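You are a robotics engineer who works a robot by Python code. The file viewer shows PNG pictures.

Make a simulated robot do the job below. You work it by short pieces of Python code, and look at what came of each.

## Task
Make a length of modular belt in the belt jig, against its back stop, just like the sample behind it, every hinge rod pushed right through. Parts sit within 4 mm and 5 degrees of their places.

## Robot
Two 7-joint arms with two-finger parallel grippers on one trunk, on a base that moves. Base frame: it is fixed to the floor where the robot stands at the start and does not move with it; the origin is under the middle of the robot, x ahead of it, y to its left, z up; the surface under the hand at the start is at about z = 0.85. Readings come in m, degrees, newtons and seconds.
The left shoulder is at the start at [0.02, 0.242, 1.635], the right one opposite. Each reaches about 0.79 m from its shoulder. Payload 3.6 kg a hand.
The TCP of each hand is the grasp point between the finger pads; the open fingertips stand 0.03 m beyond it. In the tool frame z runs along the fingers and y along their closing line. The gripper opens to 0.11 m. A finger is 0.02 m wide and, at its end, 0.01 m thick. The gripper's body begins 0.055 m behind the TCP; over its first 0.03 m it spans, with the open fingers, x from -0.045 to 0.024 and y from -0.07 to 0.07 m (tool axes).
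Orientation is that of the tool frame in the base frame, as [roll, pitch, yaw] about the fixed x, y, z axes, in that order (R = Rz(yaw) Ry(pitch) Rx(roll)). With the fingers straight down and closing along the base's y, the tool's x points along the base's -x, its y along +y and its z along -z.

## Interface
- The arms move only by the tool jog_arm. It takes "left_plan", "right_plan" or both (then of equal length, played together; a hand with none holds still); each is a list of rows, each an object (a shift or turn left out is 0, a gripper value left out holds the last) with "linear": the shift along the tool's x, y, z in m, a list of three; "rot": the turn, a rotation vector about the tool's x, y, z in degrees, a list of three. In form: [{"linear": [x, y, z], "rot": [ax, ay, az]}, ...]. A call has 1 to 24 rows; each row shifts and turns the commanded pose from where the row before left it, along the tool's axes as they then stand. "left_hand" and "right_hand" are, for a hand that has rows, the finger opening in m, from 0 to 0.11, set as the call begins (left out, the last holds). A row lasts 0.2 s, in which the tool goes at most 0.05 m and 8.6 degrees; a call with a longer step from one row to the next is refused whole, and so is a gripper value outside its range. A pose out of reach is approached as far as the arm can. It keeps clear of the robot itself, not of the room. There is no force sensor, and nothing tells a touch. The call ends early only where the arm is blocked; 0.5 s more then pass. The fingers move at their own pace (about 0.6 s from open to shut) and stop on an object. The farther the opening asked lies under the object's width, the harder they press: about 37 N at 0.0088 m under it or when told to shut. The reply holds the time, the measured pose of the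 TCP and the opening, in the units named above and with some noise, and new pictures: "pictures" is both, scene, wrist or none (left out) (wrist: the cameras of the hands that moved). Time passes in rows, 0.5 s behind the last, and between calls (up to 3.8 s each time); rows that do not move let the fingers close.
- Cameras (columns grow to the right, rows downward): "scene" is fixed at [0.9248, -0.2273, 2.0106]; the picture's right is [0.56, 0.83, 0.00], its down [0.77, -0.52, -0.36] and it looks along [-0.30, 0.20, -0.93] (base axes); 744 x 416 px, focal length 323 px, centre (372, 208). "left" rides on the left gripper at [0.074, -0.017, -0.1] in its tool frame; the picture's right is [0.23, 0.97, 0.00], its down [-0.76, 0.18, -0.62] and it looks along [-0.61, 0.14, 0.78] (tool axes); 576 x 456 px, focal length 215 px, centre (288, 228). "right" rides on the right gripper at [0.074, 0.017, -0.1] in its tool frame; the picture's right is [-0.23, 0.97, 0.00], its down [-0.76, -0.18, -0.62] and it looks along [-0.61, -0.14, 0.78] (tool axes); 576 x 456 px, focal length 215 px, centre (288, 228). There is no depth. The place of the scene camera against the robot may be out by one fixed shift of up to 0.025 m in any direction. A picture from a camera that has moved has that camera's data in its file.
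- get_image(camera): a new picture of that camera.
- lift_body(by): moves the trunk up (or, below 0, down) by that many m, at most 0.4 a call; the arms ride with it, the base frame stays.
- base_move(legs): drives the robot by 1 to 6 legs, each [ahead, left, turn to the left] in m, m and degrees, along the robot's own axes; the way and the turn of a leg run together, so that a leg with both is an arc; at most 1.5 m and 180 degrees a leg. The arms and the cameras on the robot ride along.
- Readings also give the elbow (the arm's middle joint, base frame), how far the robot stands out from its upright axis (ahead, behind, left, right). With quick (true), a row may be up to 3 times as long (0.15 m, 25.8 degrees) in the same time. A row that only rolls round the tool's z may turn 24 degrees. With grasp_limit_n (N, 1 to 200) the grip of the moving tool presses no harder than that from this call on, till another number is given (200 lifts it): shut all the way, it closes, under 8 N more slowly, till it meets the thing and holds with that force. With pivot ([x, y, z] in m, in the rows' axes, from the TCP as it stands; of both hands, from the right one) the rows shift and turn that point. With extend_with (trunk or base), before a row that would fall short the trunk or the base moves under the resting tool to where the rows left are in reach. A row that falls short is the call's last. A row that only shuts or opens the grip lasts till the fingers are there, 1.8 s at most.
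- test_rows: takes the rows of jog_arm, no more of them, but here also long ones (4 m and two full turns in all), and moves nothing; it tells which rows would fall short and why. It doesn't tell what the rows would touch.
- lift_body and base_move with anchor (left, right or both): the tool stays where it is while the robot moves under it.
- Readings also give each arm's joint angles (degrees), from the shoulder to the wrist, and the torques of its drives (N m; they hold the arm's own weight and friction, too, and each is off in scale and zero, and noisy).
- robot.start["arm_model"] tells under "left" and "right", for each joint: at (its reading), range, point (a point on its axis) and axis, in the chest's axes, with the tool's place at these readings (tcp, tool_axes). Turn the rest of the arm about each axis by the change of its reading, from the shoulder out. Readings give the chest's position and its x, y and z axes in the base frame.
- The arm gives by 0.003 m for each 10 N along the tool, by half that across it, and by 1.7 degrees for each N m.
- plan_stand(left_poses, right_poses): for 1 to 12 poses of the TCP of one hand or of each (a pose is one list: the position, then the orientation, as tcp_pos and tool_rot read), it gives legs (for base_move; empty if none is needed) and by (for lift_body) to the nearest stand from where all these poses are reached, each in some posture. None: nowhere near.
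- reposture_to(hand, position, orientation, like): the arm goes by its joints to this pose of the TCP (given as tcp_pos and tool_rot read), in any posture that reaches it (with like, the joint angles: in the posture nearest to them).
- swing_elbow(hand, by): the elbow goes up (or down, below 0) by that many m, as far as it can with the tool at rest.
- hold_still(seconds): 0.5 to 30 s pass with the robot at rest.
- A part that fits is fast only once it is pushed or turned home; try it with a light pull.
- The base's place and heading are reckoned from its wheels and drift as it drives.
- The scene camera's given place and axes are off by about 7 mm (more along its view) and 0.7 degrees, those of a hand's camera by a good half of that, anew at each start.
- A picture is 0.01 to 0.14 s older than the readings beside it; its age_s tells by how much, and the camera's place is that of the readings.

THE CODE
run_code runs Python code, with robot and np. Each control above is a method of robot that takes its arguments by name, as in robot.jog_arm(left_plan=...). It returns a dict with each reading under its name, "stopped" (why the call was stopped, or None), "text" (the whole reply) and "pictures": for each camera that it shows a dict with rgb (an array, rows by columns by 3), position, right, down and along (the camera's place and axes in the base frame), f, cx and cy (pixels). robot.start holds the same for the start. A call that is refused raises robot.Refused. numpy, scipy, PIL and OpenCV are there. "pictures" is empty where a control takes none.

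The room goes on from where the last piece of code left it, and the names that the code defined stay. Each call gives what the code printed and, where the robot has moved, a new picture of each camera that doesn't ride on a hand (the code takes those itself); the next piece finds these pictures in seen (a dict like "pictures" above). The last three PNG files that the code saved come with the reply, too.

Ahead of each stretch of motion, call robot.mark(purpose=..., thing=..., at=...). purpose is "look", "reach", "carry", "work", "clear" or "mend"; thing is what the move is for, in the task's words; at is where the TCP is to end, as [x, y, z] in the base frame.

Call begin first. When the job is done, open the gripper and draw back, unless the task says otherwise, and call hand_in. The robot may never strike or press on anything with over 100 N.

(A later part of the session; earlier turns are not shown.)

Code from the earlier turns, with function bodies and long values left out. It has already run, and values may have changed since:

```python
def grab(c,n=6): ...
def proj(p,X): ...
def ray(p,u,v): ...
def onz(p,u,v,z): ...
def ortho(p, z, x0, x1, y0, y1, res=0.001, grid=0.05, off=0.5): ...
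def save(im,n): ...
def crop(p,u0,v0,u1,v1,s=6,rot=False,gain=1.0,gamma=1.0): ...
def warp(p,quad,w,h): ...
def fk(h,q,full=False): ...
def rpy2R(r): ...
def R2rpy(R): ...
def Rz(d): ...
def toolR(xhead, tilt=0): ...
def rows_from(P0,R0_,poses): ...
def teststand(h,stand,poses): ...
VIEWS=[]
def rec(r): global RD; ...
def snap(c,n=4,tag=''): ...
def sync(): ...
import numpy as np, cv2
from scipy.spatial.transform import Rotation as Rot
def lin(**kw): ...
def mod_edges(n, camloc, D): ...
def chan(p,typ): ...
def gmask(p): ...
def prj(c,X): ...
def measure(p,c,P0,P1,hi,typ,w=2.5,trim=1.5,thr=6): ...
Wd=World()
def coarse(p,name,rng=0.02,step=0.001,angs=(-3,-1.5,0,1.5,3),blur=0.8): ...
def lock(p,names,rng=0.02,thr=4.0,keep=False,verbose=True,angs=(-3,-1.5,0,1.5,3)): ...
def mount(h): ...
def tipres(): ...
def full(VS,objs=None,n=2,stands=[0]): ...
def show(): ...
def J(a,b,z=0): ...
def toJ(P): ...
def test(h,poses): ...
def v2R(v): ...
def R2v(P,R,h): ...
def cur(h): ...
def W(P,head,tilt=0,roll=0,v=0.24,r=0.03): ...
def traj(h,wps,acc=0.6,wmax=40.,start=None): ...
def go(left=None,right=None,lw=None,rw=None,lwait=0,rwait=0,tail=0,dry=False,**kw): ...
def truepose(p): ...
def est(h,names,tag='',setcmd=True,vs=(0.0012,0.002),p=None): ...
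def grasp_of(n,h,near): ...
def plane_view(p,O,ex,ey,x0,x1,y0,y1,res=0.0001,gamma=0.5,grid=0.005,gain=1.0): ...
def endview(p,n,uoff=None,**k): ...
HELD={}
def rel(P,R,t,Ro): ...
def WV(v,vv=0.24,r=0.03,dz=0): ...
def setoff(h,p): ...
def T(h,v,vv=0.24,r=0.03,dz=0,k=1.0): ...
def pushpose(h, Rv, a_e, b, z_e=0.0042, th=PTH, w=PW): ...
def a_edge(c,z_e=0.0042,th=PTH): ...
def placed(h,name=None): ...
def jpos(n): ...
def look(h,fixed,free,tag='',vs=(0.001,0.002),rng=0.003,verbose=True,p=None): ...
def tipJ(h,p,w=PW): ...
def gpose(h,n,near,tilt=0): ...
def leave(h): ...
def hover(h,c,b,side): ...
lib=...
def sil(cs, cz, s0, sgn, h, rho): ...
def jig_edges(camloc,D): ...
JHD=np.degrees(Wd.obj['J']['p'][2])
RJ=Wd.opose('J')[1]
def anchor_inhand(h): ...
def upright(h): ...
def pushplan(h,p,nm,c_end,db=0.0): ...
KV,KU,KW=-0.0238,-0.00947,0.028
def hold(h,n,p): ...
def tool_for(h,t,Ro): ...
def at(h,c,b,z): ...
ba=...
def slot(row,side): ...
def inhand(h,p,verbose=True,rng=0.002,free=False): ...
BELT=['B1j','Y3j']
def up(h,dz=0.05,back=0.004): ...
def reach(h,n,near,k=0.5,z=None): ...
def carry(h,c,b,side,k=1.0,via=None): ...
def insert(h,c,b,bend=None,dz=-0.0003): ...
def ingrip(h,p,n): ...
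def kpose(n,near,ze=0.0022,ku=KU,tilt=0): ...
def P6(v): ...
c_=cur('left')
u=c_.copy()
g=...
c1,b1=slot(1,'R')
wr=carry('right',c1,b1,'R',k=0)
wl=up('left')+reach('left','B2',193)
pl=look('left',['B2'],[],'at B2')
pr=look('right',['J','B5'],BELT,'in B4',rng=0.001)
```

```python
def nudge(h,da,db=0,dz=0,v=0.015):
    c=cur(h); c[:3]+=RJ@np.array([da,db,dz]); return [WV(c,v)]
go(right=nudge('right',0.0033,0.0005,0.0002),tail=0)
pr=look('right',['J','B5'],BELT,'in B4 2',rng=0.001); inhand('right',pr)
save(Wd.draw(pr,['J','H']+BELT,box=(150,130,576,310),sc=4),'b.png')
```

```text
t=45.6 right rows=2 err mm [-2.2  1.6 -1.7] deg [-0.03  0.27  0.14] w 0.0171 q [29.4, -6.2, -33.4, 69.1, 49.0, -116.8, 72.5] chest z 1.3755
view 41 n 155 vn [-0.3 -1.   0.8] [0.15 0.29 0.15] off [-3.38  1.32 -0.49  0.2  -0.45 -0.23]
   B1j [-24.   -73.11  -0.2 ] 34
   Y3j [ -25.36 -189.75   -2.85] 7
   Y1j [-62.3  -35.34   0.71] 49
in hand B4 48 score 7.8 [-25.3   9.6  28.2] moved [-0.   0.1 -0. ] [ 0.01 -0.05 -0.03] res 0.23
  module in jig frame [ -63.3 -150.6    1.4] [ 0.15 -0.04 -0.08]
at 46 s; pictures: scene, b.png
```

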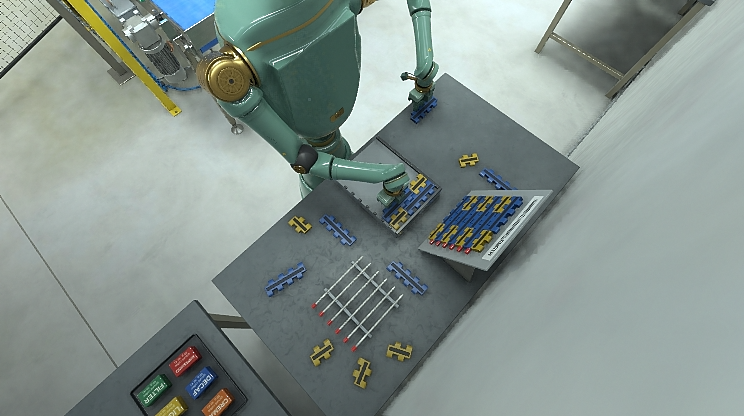

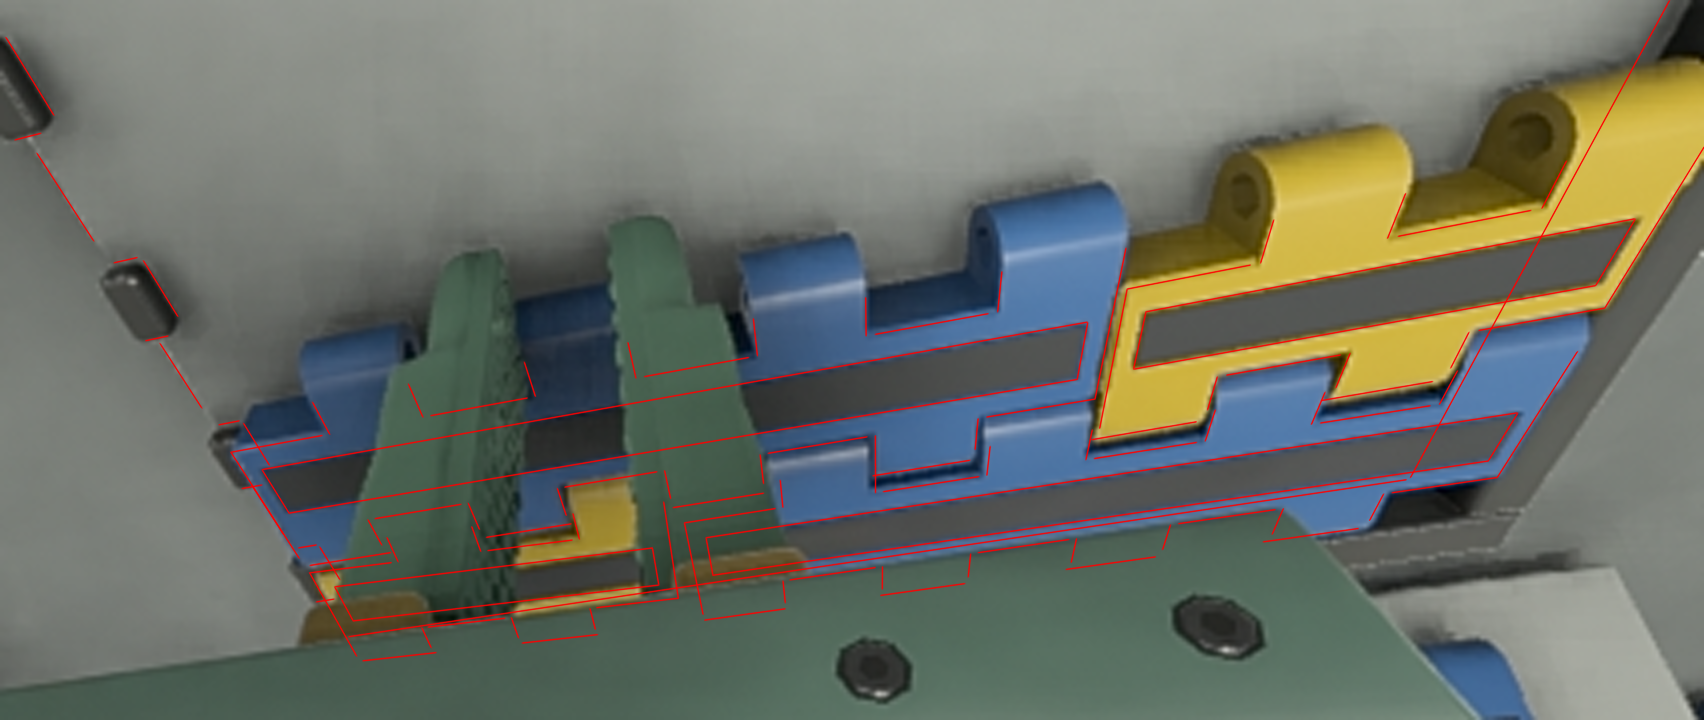

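```python
lib=lib.replace("def measure(p,c,P0,P1,hi,typ,w=2.5,trim=1.5,thr=6):","""def hidden(X,cam,boxes):
    hid=np.zeros(len(X),bool)
    for t,R,lo,hi in boxes:
        o=(X-t)@R; d=(cam-t)@R-o; d=np.where(np.abs(d)<1e-9,1e-9,d)
        a=(lo-o)/d; b=(hi-o)/d; t0=np.minimum(a,b).max(1); t1=np.maximum(a,b).min(1)
        hid|=(t1>np.maximum(t0,0))&(t0<1)
    return hid
def measure(p,c,P0,P1,hi,typ,w=2.5,trim=1.5,thr=6,boxes=()):""")
lib=lib.replace("    C=C[ok];s=s[ok]\n    if len(s)<2: return None\n    o=np.arange","""    if len(boxes):
        f=s/L; f=f/z[1]/((1-f)/z[0]+f/z[1]); ok&=~hidden(P0+f[:,None]*(P1-P0),c[0],boxes)
    C=C[ok];s=s[ok]
    if len(s)<2: return None
    o=np.arange""")
exec(lib)
ba=ba.replace("            for C,hi,kind in E:\n                if kinds and","""            boxes=[]
            for o in s.occ:
                if o!=nm:
                    hl=(0.0757 if s.obj[o]['t']=='B' else 0.0379)+0.001; boxes.append((*s.opose(o),np.array([-0.0265,-hl,0]),np.array([0.0265,hl,0.0145 if (ty=='J' or o=='H') else 0.0122])))
            if nm=='H': boxes=[]
            for C,hi,kind in E:
                if nm.endswith('j') and kind not in('strip','send') and (nm not in s.open or (C@dv)[:,0].max()>0.012 or (C@dv)[:,0].min()>0): continue
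                if kinds and""")
ba=ba.replace("m=measure(p,c,P[0],P[1],R@hi,ty,w=w)","m=measure(p,c,P[0],P[1],R@hi,ty,w=w,boxes=boxes)")
ba=ba.replace("            for i in range(len(s.obj[n]['p'])): par","""            if 'prior' in s.obj[n]:
                for i in range(3): par.append((s.obj[n]['p'],i,s.obj[n]['prior'][0][i],s.obj[n]['prior'][1][i],[v for v in vids if n in pk[v][0]]))
                continue
            for i in range(len(s.obj[n]['p'])): par""")
exec(ba); Wd.__class__=World; Wd.occ=[]; Wd.open=set()
def setj(n,a,b,yaw): Wd.obj[n]['p'][:]=[*J(a/1000,b/1000)[:2],np.radians(JHD+yaw)]
setj('B1j',-25.3,-75.7,0); setj('Y3j',-25.5,-188.9,0); setj('Y1j',-63.25,-37.8,0.75)
def setH(h,p):
    n,tm,Rm=HELD[h]; P,R=truepose(p); t=P+R@tm; e=Rot.from_matrix(R@Rm).as_euler('xyz')
    Wd.obj['H']={'t':n[0],'z':'T','p':np.array([t[0],t[1],e[2],t[2],e[0],e[1]])}
def blook(h,tag='',held=True,extra=(),p=None,sd=0.0004,vs=(0.001,0.002),show=True):
    p=p or snap(h,4,tag); Wd.vn[p['id']]=np.zeros(6); Wd.open=set(BELT[-2:])
    for n in BELT: Wd.obj[n]['prior']=(Wd.obj[n]['p'].copy(),(sd,sd,sd*12))
    names=['J']+list(extra)+BELT
    for w,free in ((5,[]),(3,[]),(3,BELT),(2,BELT),(2,BELT)):
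        if held: setH(h,p)
        Wd.occ=BELT+(['H'] if held else [])
        Wd.measure(p,names,w=w); Wd.solve([p['id']],objs=free,iters=3,verbose=False,vs=vs)
    o=setoff(h,p); M=Wd.meas[p['id']]
    print('view',p['id'],'n',len(M),'res',round(float(np.median([abs(m[5]) for m in M])),2),'vn',np.round(Wd.vn[p['id']][:3]*1000,1),np.round(np.degrees(Wd.vn[p['id']][3:]),2),'off',np.round(o*[1000,1000,1000,1,1,1],2))
    if show: print('  '+'; '.join(f"{n} {np.round(jpos(n),1).tolist()}" for n in BELT if sum(m[0]==n for m in M)>3))
    if held: inhand(h,p)
    Wd.occ=[]
    return p
np.set_printoptions(suppress=True)
blook('right',p=VIEWS[40],extra=['B5']); blook('right',p=pr,extra=['B5'])
save(Wd.draw(pr,['J','H']+BELT,box=(150,130,576,310),sc=4),'b.png')
```

```text
view 40 n 118 res 0.25 vn [-1.3 -0.6 -0.5] [-0.05  0.13  0.01] off [-6.22 -0.91 -1.73  0.1  -0.34 -0.18]
  B1j [-25.3, -75.2, -0.1]; Y3j [-25.5, -188.9, 0.0]; Y1j [-63.2, -37.9, 0.7]
in hand B4 49 score 7.7 [-25.3   9.5  28.2] moved [ 0.  -0.1 -0. ] [-0.01  0.02  0.03] res 0.21
  module in jig frame [ -66.5 -152.2    0.2] [ 0.11 -0.13 -0.2 ]
view 41 n 117 res 0.25 vn [-0.2 -1.5 -0.6] [0.02 0.14 0.08] off [-3.01  0.45 -1.7   0.13 -0.33 -0.08]
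  B1j [-25.2, -75.0, -0.1]; Y1j [-63.3, -37.8, 0.7]
in hand B4 48 score 7.8 [-25.3   9.6  28.2] moved [-0.   0.1 -0. ] [ 0.01 -0.04 -0.03] res 0.23
  module in jig frame [ -63.1 -151.6    0.2] [ 0.   -0.17 -0.14]
at 46 s; pictures: b.png
```

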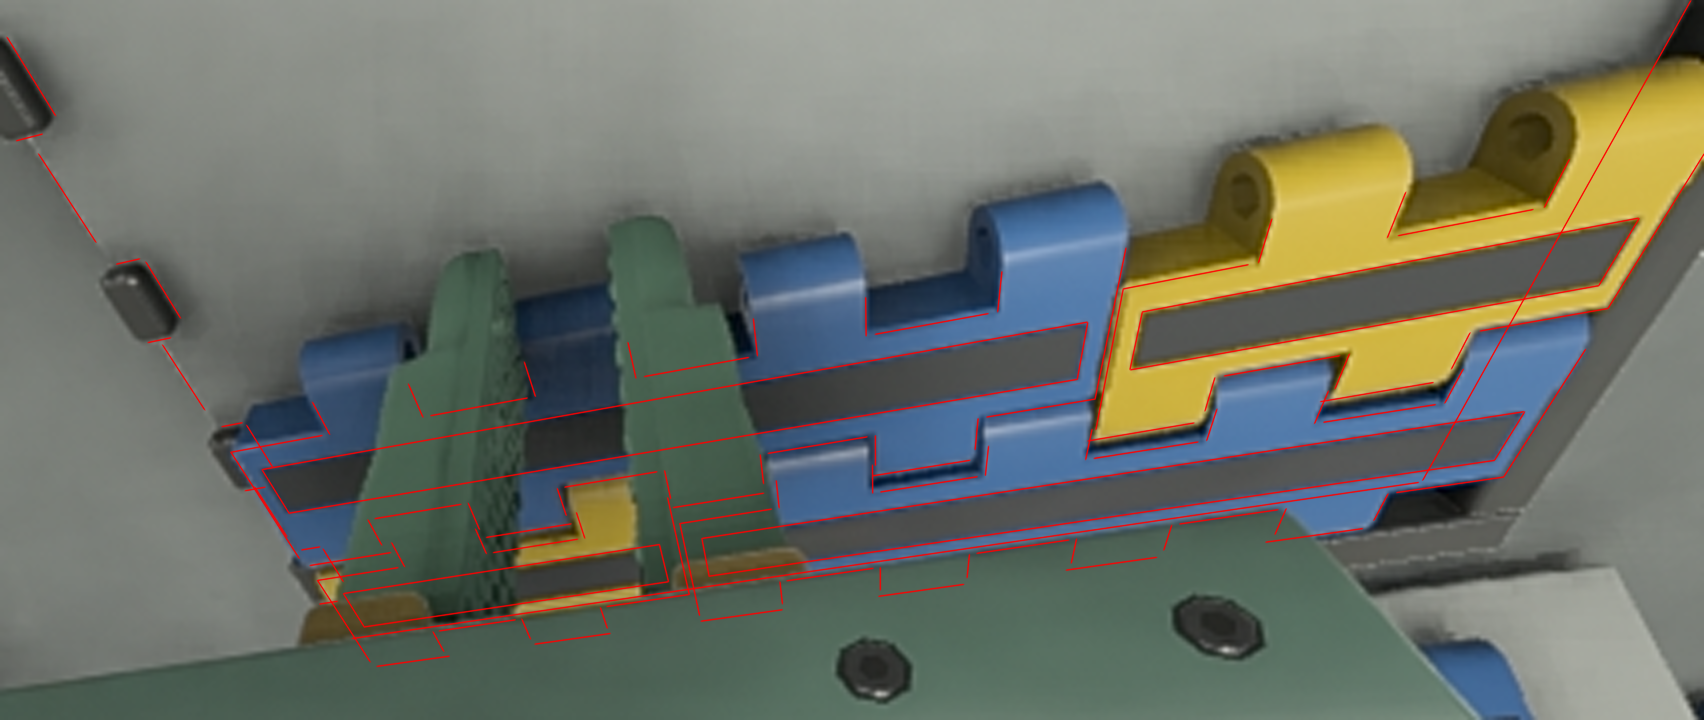

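```python
setj('B1j',-25.3,-75.6,0)
placed('right'); BELT.append('B4j')
hold('left','B2',pl)
JOFF={'left':np.array([-0.0019,-0.0015,-0.0012,-0.1,-0.15,0.05]),'right':np.array([-0.0025,0.0008,-0.002,0.2,-0.35,-0.1])}
def carry(h,c,b,side,via=None):
    c_=cur(h); v=c_.copy(); v[2]=Wd.Z['P']+0.066; db=-0.004
    w=[WV(v,0.18,0.035)]+(via or [])
    return w+[WV(at(h,c-0.043,b+db,0.041)-JOFF[h],0.24,0.012),WV(at(h,c-0.02,b+db,0.02)-JOFF[h],0.05)]
c1,b1=slot(2,'L'); wl=carry('left',c1,b1,'L'); wr=up('right')+reach('right','Y4',284,k=0.0)
print(go(wl,wr,lwait=1,rwait=1,dry=True))
robot.mark(purpose='carry',thing='blue module of row 3 (right hand reaches for the yellow one)',at=at('left',c1,b1,0)[:3].tolist())
go(wl,wr,lw=0.008,rw=KW,lwait=1,rwait=1)
pr=look('right',['B5','B6','Y4','J'],[],'pre Y4')
pl=blook('left','B B2',extra=['B5'])
save(Wd.draw(pl,['J','H']+BELT),'a.png');save(Wd.draw(pr,['B5','B6','Y4','J']),'b.png')
```

```text
grip B2 [-23.8   9.5  26.7] -0.02
left (17 rows): every row is in reach; right (17 rows): every row is in reach
t=50.1 left rows=17 err mm [-0.3 -1.1 -2.5] deg [-0.08  0.12 -0.29] w 0.017 q [32.0, 7.6, -54.7, 86.5, 70.7, -121.7, 96.0] chest z 1.3753
t=50.1 right rows=17 err mm [-2.9 -0.5 -0.2] deg [0.24 0.27 0.03] w 0.028 q [-15.6, 37.3, -6.2, 113.7, 67.7, -107.8, -38.9] chest z 1.3753
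view 42 n 41 vn [ 0.5 -1.9  0.1] [-0.07 -0.1   0.08] off [-1.19 -1.77  0.66  0.07  0.19 -0.26]
view 43 n 64 res 0.16 vn [ 0.5 -0.8  0.2] [-0.11  0.11 -0.02] off [-1.49 -2.48 -2.84 -0.23 -0.29  0.06]
  Y1j [-63.3, -37.8, 0.7]; B4j [-62.9, -151.7, -0.1]
in hand B2 46 score 7.2 [-23.2   9.7  26.7] moved [0.5 0.2 0. ] [ 0.17  0.1  -0.33] res 0.2
  module in jig frame [-121.8  -81.2   18.3] [-0.18  0.23  0.2 ]
at 50 s; pictures: scene, a.png, b.png
```

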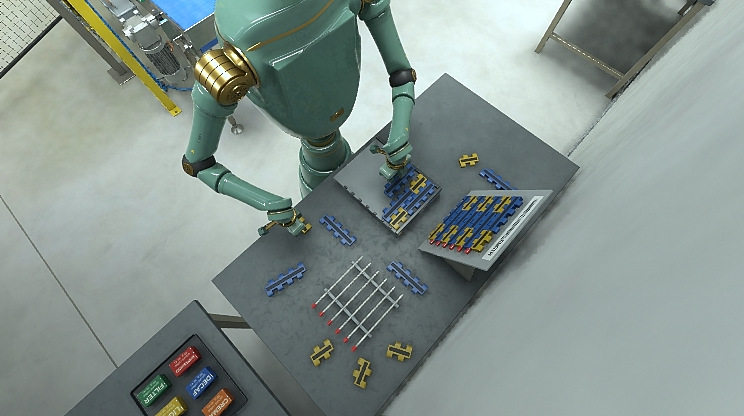

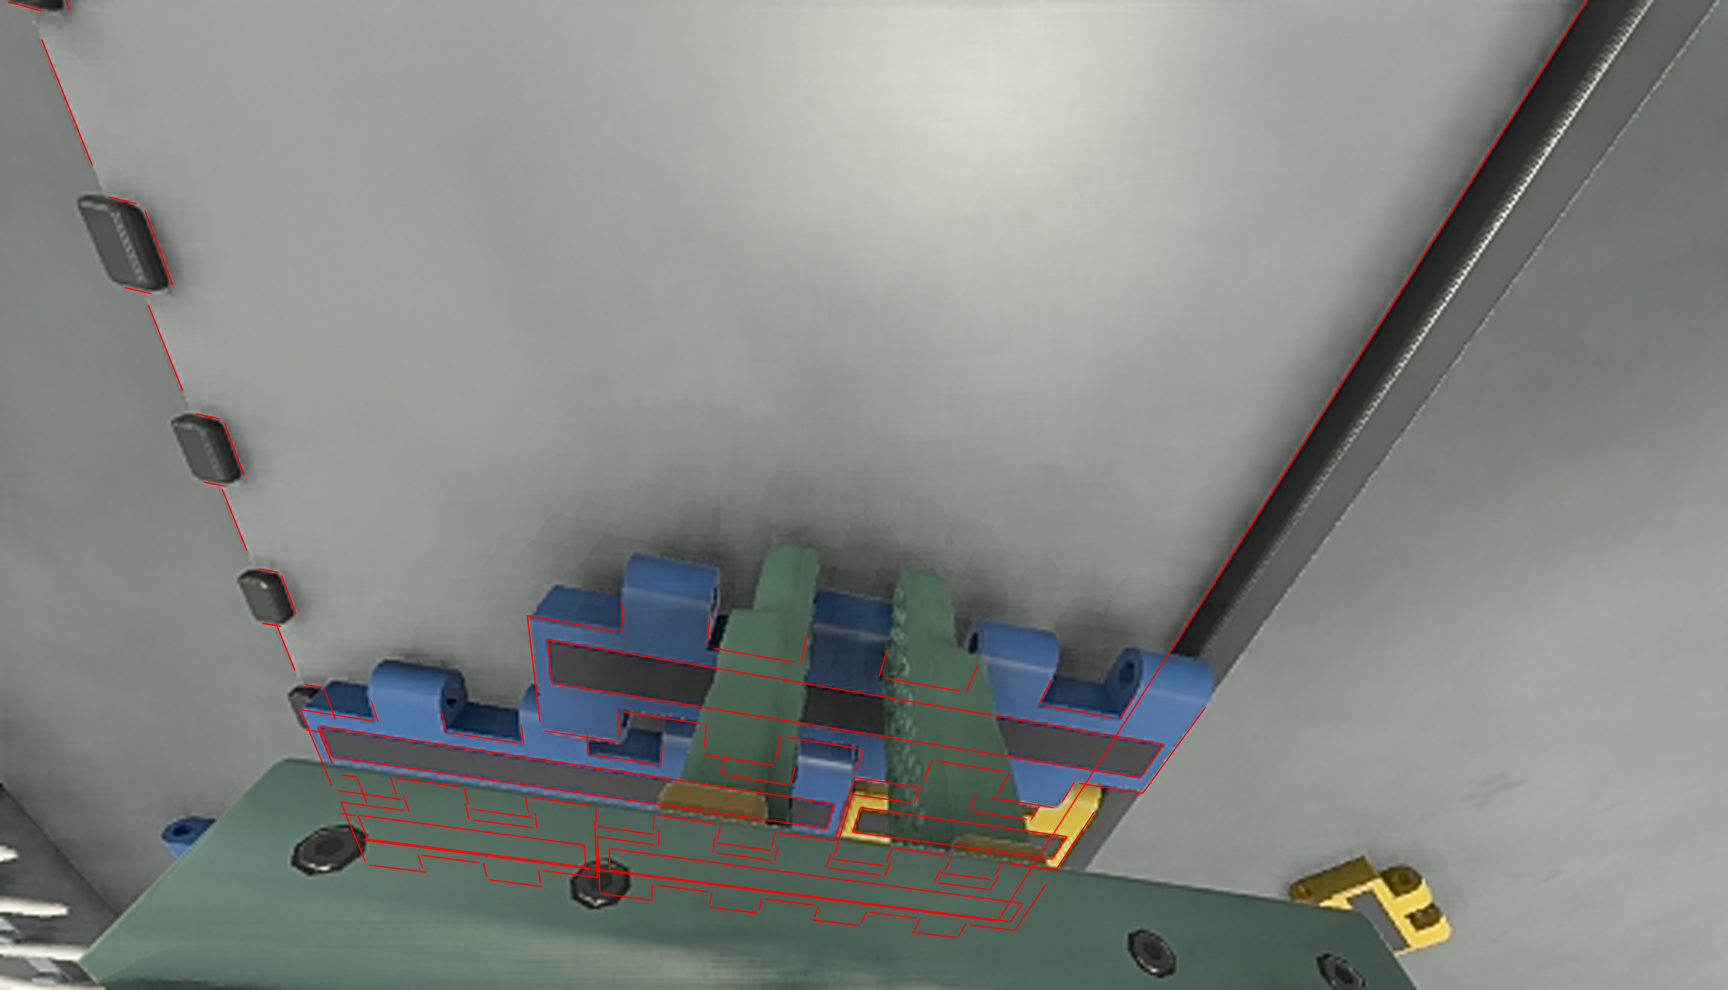

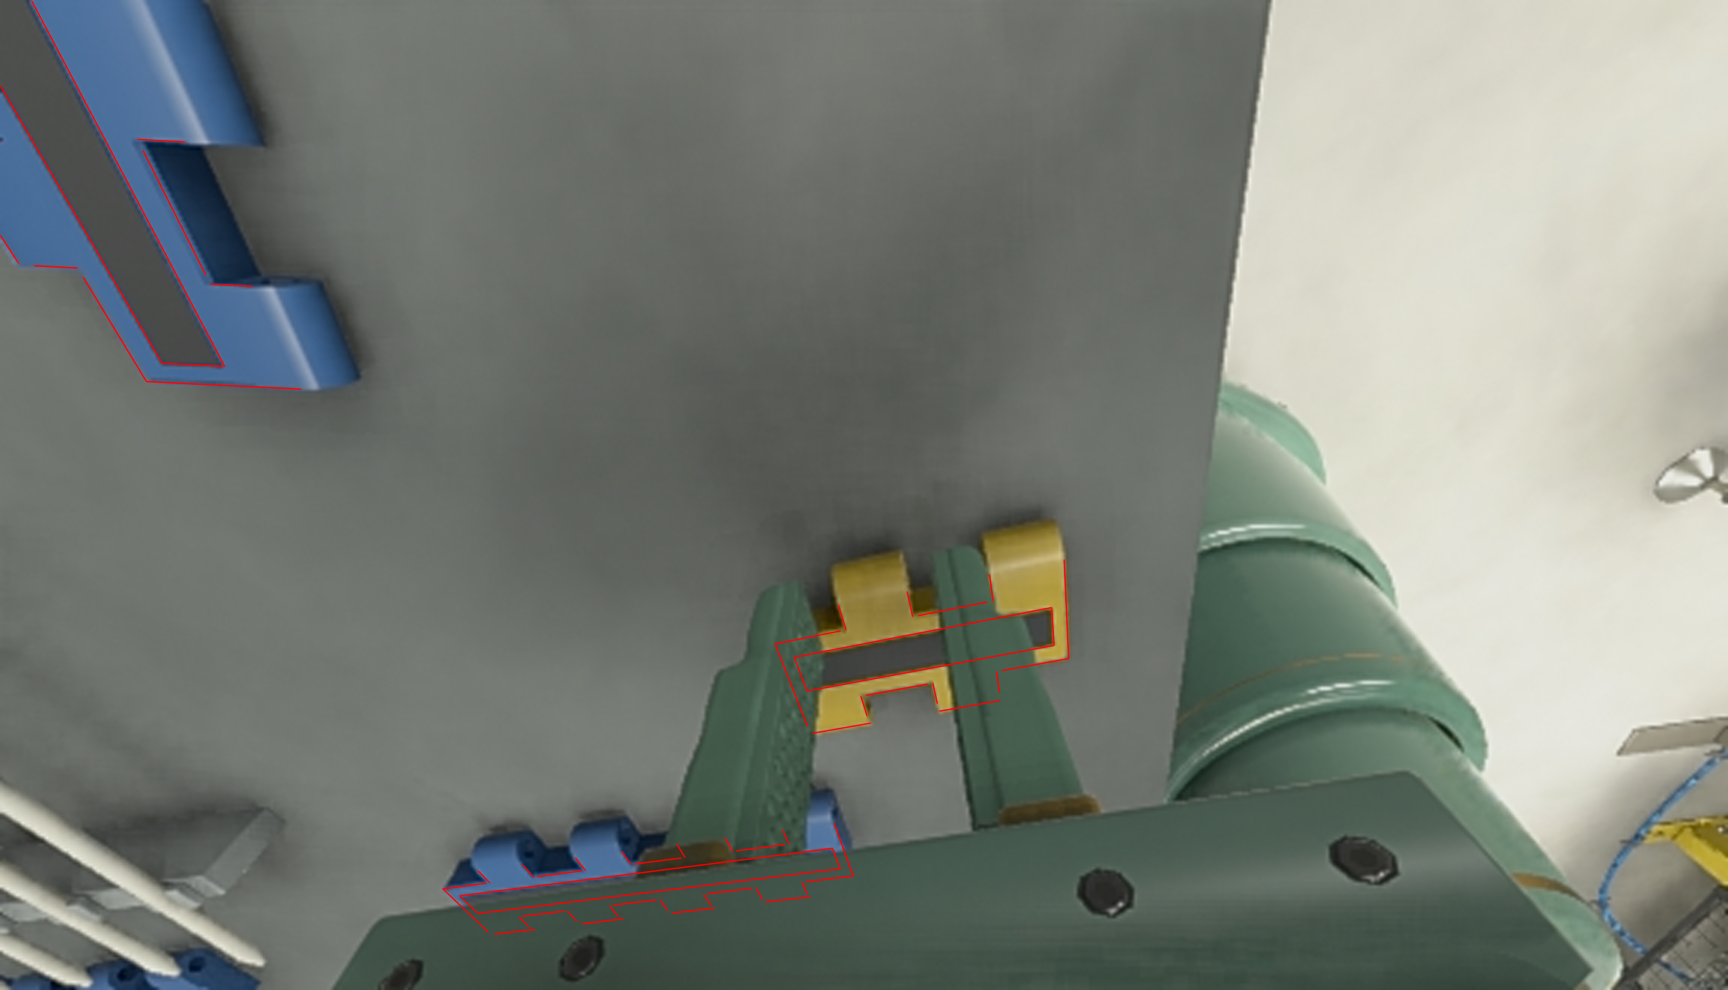

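```python
def rowc(i): return -0.02535-0.03787*i
go(insert('left',rowc(2),-0.0755,-0.0759),[T('right',kpose('Y4',284),0.05)])
pr=look('right',['B5','B6','Y4'],[],'at Y4'); ingrip('right',pr,'Y4')
pl=blook('left','in B2',extra=['B5'])
save(Wd.draw(pl,['J','H']+BELT,box=(20,130,450,310),sc=4),'a.png')
```

```text
t=51.7 left rows=6 err mm [-1.2 -1.9 -1.1] deg [-0.06  0.15 -0.2 ] w 0.017 q [33.7, 6.7, -54.6, 79.4, 67.2, -115.1, 89.2] chest z 1.3753
t=51.7 right rows=6 err mm [-0.8  0.9 -0.3] deg [0.02 0.28 0.59] w 0.028 q [-14.5, 35.4, -8.5, 109.1, 62.6, -102.8, -42.8] chest z 1.3753
view 44 n 31 vn [ 1.5 -1.8 -0.8] [-0.13 -0.03  0.07] off [-0.95  0.19 -1.03  0.62 -0.03 -0.32]
  module in tool frame [-22.2  10.   25.4] [ 0.05 -0.22  0.55]
view 45 n 58 res 0.18 vn [-0.7  0.4  0.3] [-0.06  0.08  0.01] off [-1.49 -2.23 -1.38 -0.16 -0.27  0.  ]
  Y1j [-63.1, -37.9, 0.7]; B4j [-62.8, -151.7, -0.1]
in hand B2 48 score 7.4 [-23.2   9.7  26.7] moved [0. 0. 0.] [-0.02  0.02 -0.01] res 0.23
  module in jig frame [-101.   -75.6    1.2] [0.08 0.   0.07]
at 52 s; pictures: scene, a.png
```

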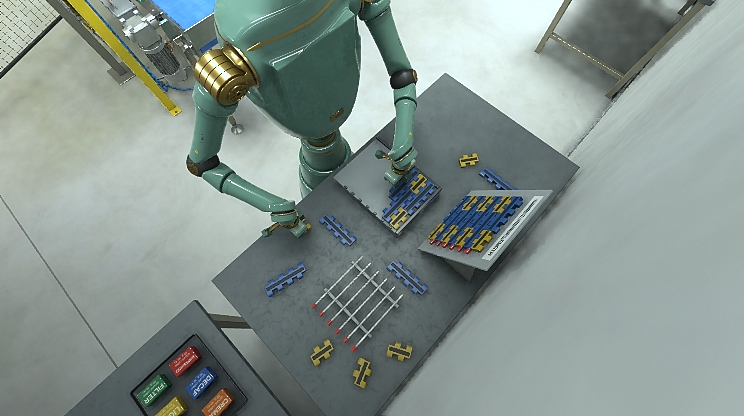

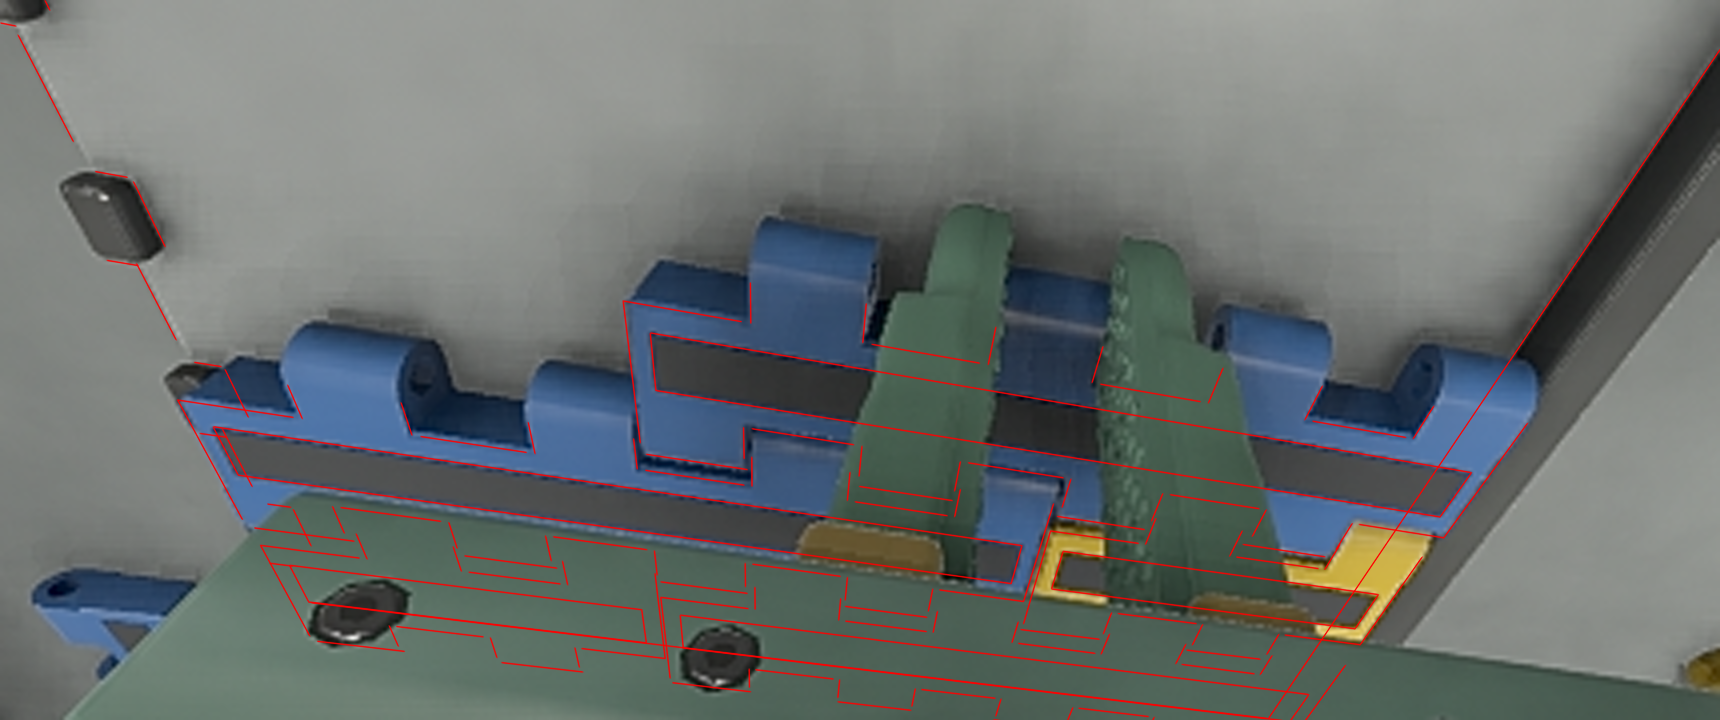

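```python
placed('left'); BELT.append('B2j')
hold('right','Y4',pr)
wr=carry('right',rowc(2),-0.1895,'R'); wl=up('left')+reach('left','Y2',157,k=0.7,z=Wd.Z['P']+0.058)
print(go(wl,wr,lwait=1,rwait=1,dry=True))
robot.mark(purpose='carry',thing='yellow module of row 3 (left hand reaches for the next yellow one)',at=at('right',rowc(2),-0.1895,0)[:3].tolist())
```

```text
grip Y4 [-22.2   9.5  25.4] -0.22
left (18 rows): every row is in reach; right (18 rows): every row is in reach
at 52 s; pictures: scene
```

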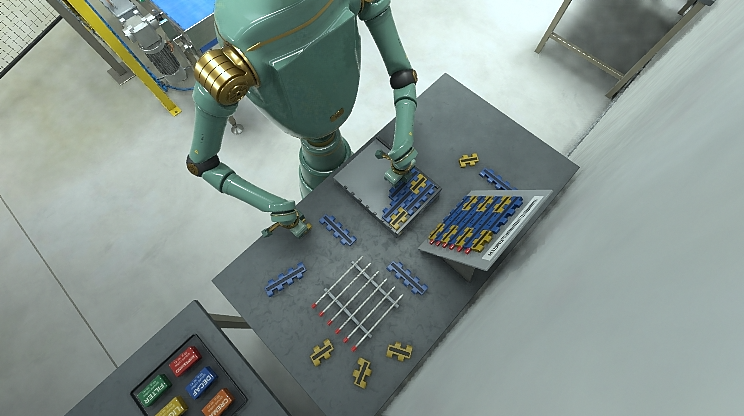

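```python
go(wl,wr,lw=KW,rw=0.008,lwait=1,rwait=1)
pl=look('left',['Y2','B3'],[],'pre Y2')
pr=blook('right','B Y4',extra=['B5'])
save(Wd.draw(pl,['Y2','B3']),'a.png');save(Wd.draw(pr,['J','H','B5']+BELT),'b.png')
```

```text
t=56.1 left rows=18 err mm [-1.8  2.1 -1.4] deg [ 0.14 -0.18  0.05] w 0.028 q [40.5, 28.4, -39.8, 56.6, 72.7, -95.3, 5.7] chest z 1.3754
t=56.1 right rows=18 err mm [-0.8  1.3 -2.8] deg [0.07 0.15 0.41] w 0.0169 q [16.5, -3.0, -27.2, 90.8, 53.2, -133.0, 76.7] chest z 1.3754
view 46 n 18 vn [-0.6 -0.5 -0.4] [-0.03  0.04  0.02] off [-3.05  0.37 -0.89  0.03  0.02 -0.2 ]
view 47 n 197 res 0.25 vn [ 0.  -0.4 -0.4] [-0.15  0.06 -0.03] off [-1.05  0.96 -3.27  0.25 -0.16 -0.05]
  B1j [-25.5, -75.7, 0.1]; Y1j [-63.2, -37.9, 0.6]; B4j [-62.9, -151.6, -0.0]; B2j [-100.7, -75.6, 0.2]
in hand Y4 20 score 6.3 [-21.9   9.4  25.4] moved [ 0.3 -0.1  0. ] [ 0.13  0.02 -0.22] res 0.47
  module in jig frame [-119.9 -193.8   18.8] [-0.19 -0.16  0.28]
at 56 s; pictures: scene, a.png, b.png
```

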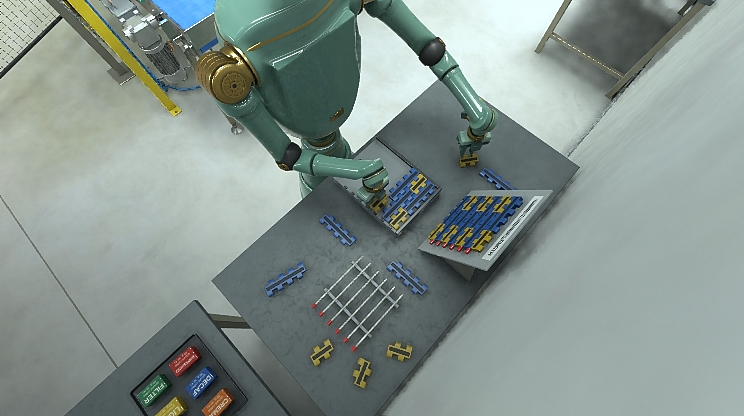

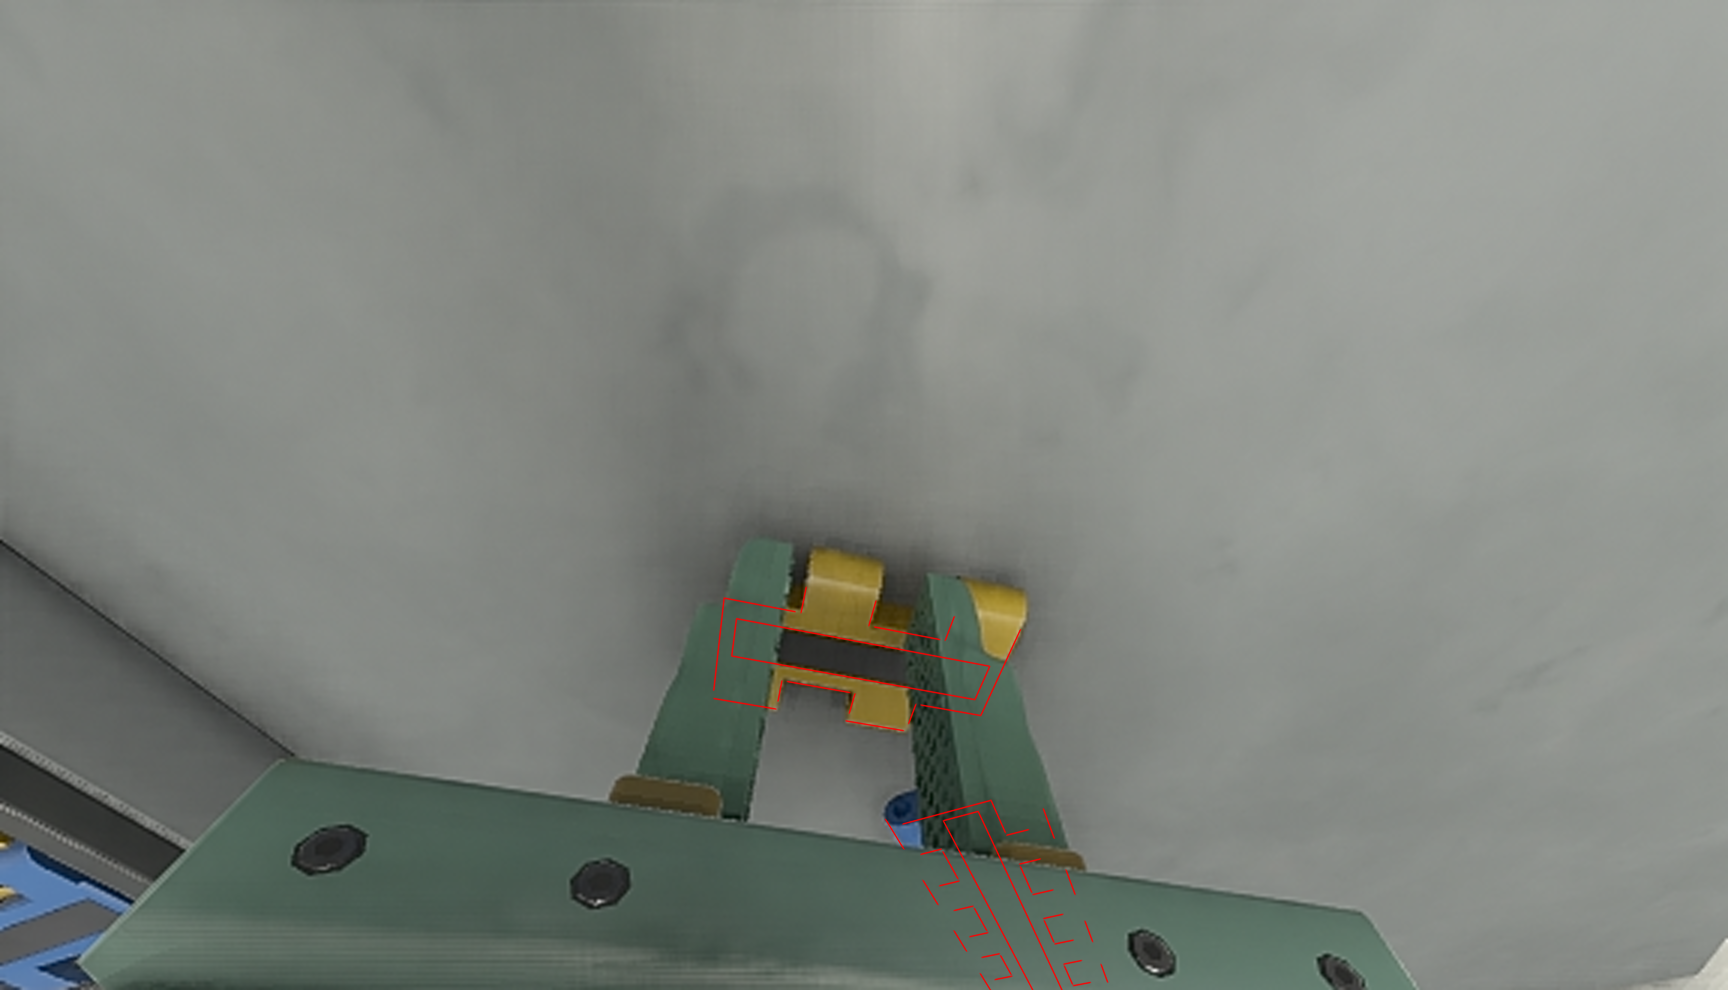

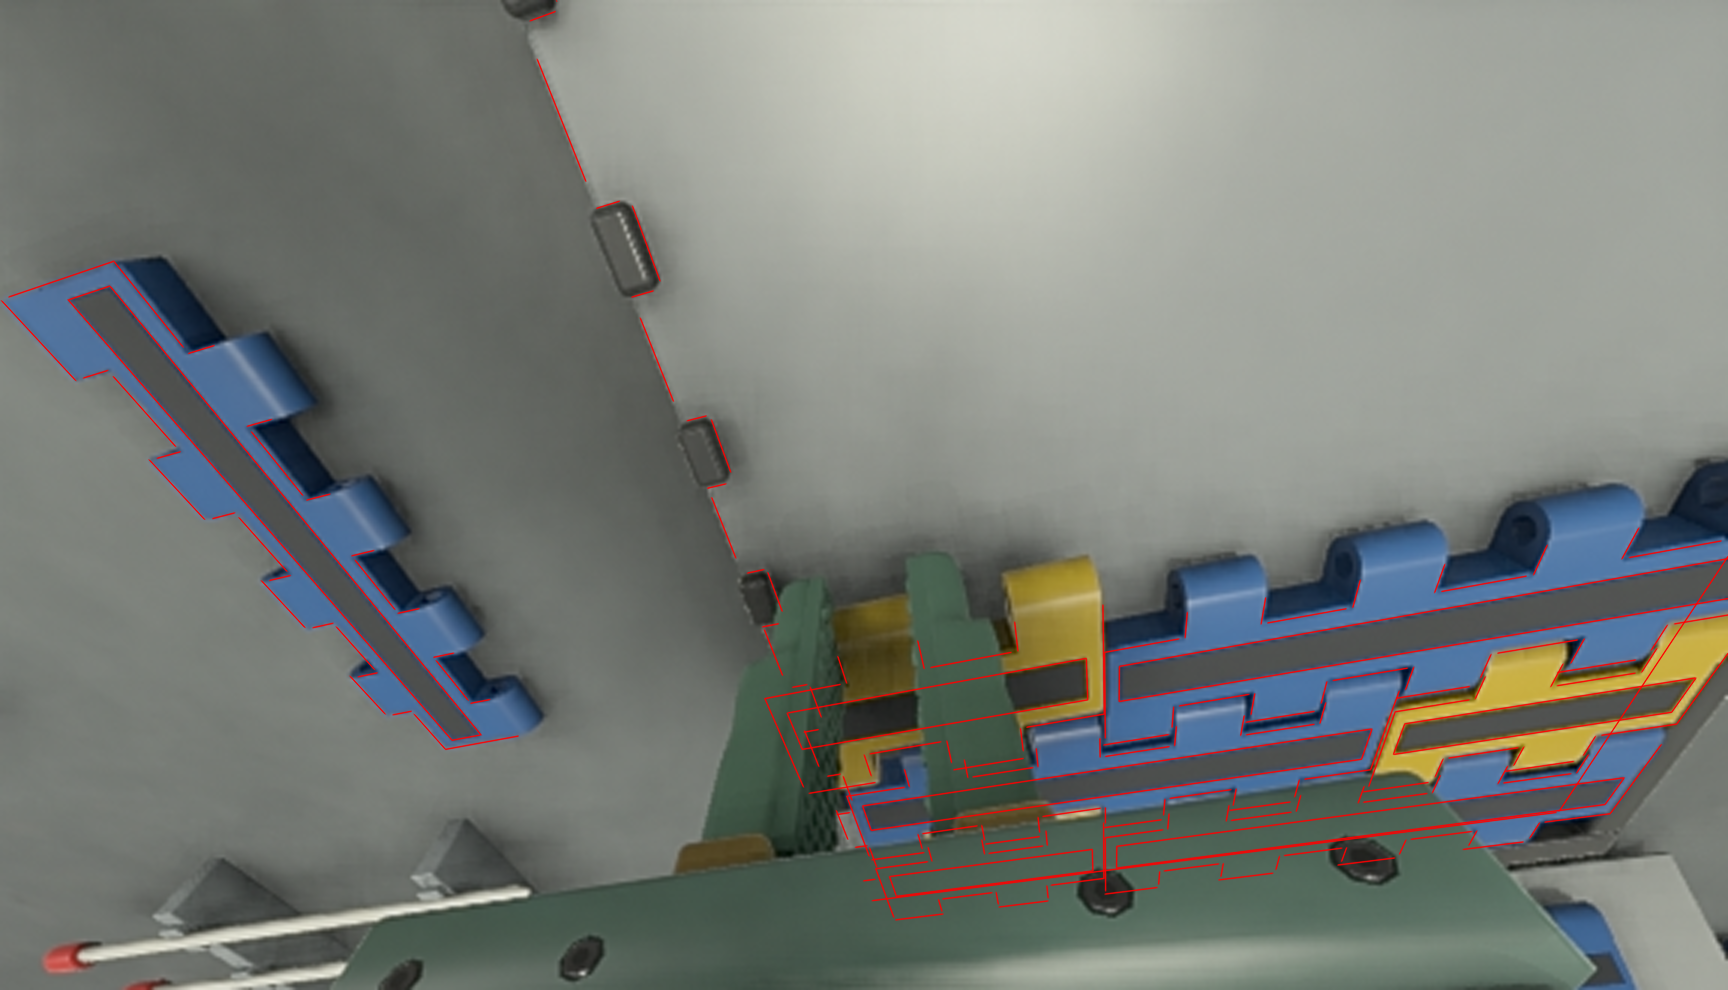

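```python
go([T('left',kpose('Y2',157),0.05)],insert('right',rowc(2)+0.0005,-0.1890,-0.1894,dz=0.0))
pl=look('left',['Y2','B3'],[],'at Y2'); ingrip('left',pl,'Y2')
pr=blook('right','in Y4',extra=['B5'])
save(Wd.draw(pr,['J','H']+BELT,box=(150,130,576,310),sc=4),'b.png')
```

```text
t=57.8 left rows=6 err mm [-1.2  1.9 -0.1] deg [ 0.23 -0.22 -0.11] w 0.028 q [41.5, 25.3, -40.6, 48.9, 69.8, -89.6, 0.5] chest z 1.3754
t=57.8 right rows=6 err mm [-1.4  1.3 -3.5] deg [-0.12  0.15  0.08] w 0.0169 q [20.4, -2.6, -28.9, 82.7, 50.7, -125.0, 73.3] chest z 1.3754
view 48 n 18 vn [-1.1 -0.9  0.4] [-0.01  0.02 -0.02] off [-1.78 -0.11 -1.33 -0.1   0.06 -0.32]
  module in tool frame [-22.4   9.4  26.8] [-0.12 -0.04 -0.13]
view 49 n 188 res 0.26 vn [-1.2  0.1 -1.9] [-0.07  0.06  0.04] off [-1.92  0.29 -2.05  0.12 -0.21  0.17]
  B1j [-25.4, -75.6, 0.1]; Y1j [-63.2, -38.0, 0.5]; B4j [-63.1, -151.6, 0.2]; B2j [-100.7, -75.6, 0.2]
in hand Y4 19 score 6.2 [-21.9   9.4  25.4] moved [-0.  0.  0.] [ 0.09  0.07 -0.14] res 0.23
  module in jig frame [-101.6 -189.9    1.2] [-0.31  0.12  0.01]
at 58 s; pictures: scene, b.png
```

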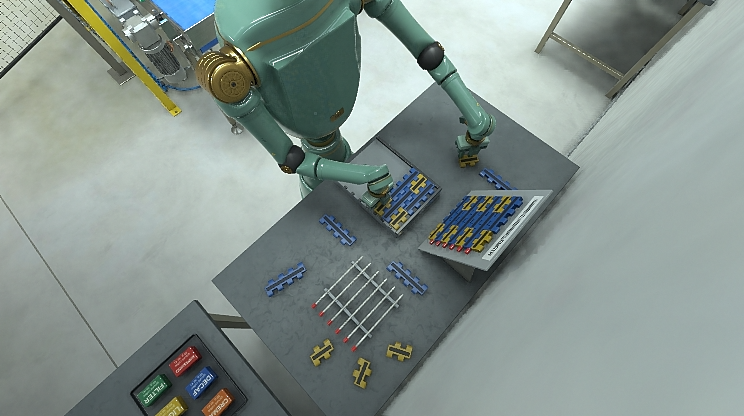

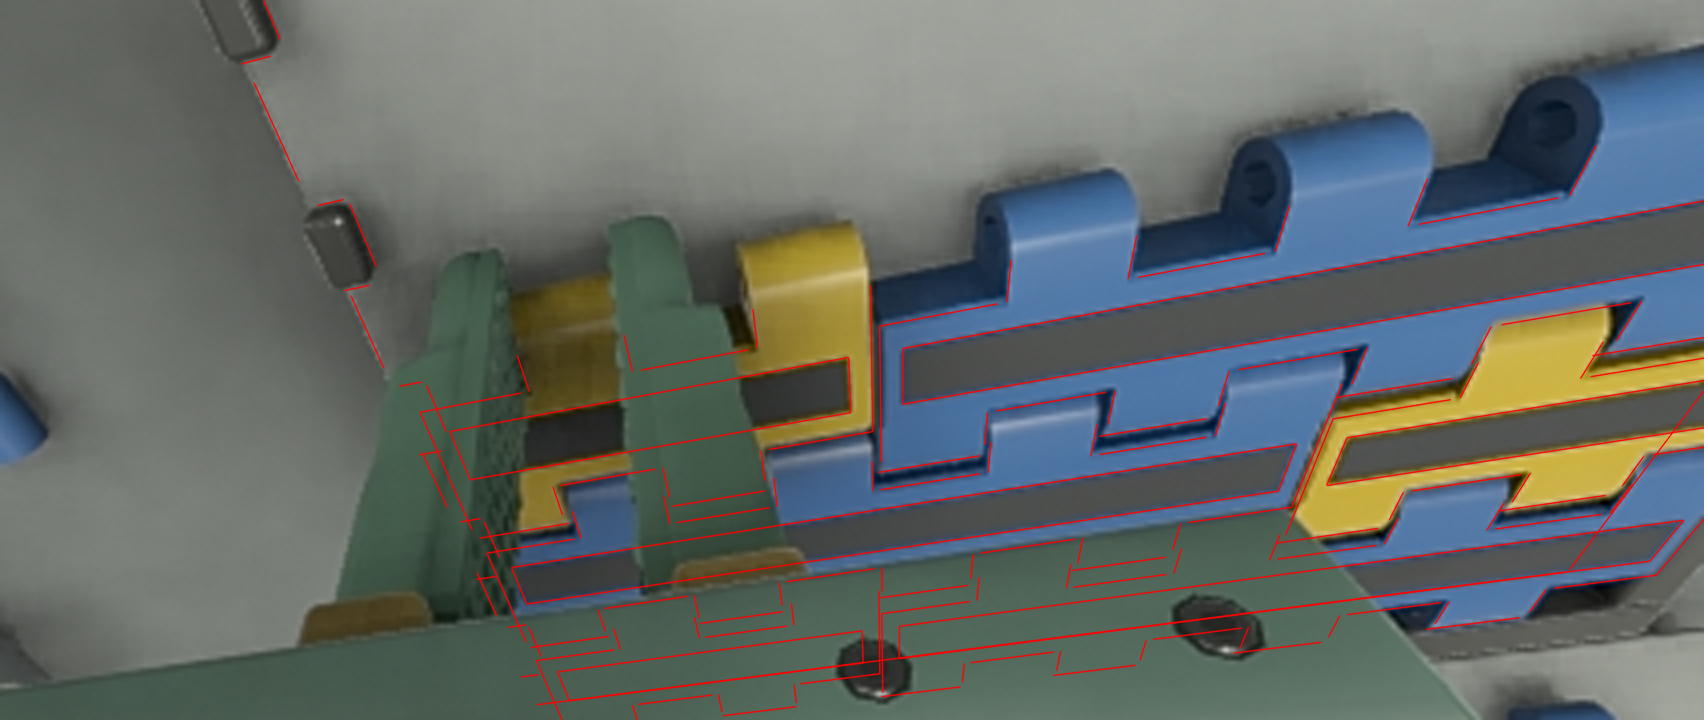

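```python
placed('right'); BELT.append('Y4j')
hold('left','Y2',pl)
wl=carry('left',rowc(3),-0.038,'L'); wr=up('right')+reach('right','B5',283,k=0.6)
d_=go(wl,wr,lwait=1,rwait=1,dry=True); print(d_)
robot.mark(purpose='carry',thing='yellow module of row 4 (right hand reaches for the blue one)',at=at('left',rowc(3),-0.038,0)[:3].tolist())
if 'short' not in d_:
    go(wl,wr,lw=0.008,rw=KW,lwait=1,rwait=1)
    pr=look('right',['B5','J','B6'],[],'pre B5')
    pl=blook('left','B Y2')
    save(Wd.draw(pl,['J','H']+BELT),'a.png');save(Wd.draw(pr,['J','B5']),'b.png')
```

```text
grip Y2 [-22.4   9.5  26.8] 0.04
left (16 rows): every row is in reach; right (16 rows): every row is in reach
t=61.7 left rows=16 err mm [-1.1  0.4  0.5] deg [-0.26  0.03 -0.09] w 0.0173 q [27.0, 16.0, -54.7, 98.8, 73.4, -124.3, 100.0] chest z 1.3769
t=61.7 right rows=16 err mm [-1.8 -0.5 -2. ] deg [-0.01  0.4   0.31] w 0.028 q [11.6, 26.5, -23.4, 96.0, 67.4, -116.2, -28.2] chest z 1.3769
view 50 n 45 vn [ 0.3 -1.5 -0.2] [-0.04 -0.    0.01] off [-1.47 -1.53 -0.92  0.32  0.02 -0.39]
view 51 n 75 res 0.18 vn [ 0.3 -1.5 -0.7] [-0.05  0.08  0.02] off [ 0.15 -1.52 -1.26 -0.06 -0.21  0.15]
  B2j [-101.0, -75.9, 0.1]; Y4j [-100.9, -189.9, -0.1]
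in hand Y2 13 score 5.0 [-22.7   9.3  26.8] moved [-0.3 -0.2  0. ] [ 0.   -0.07 -0.01] res 0.16
  module in jig frame [-156.7  -42.7   19.9] [-0.11 -0.01  0.05]
at 62 s; pictures: scene, a.png, b.png
```

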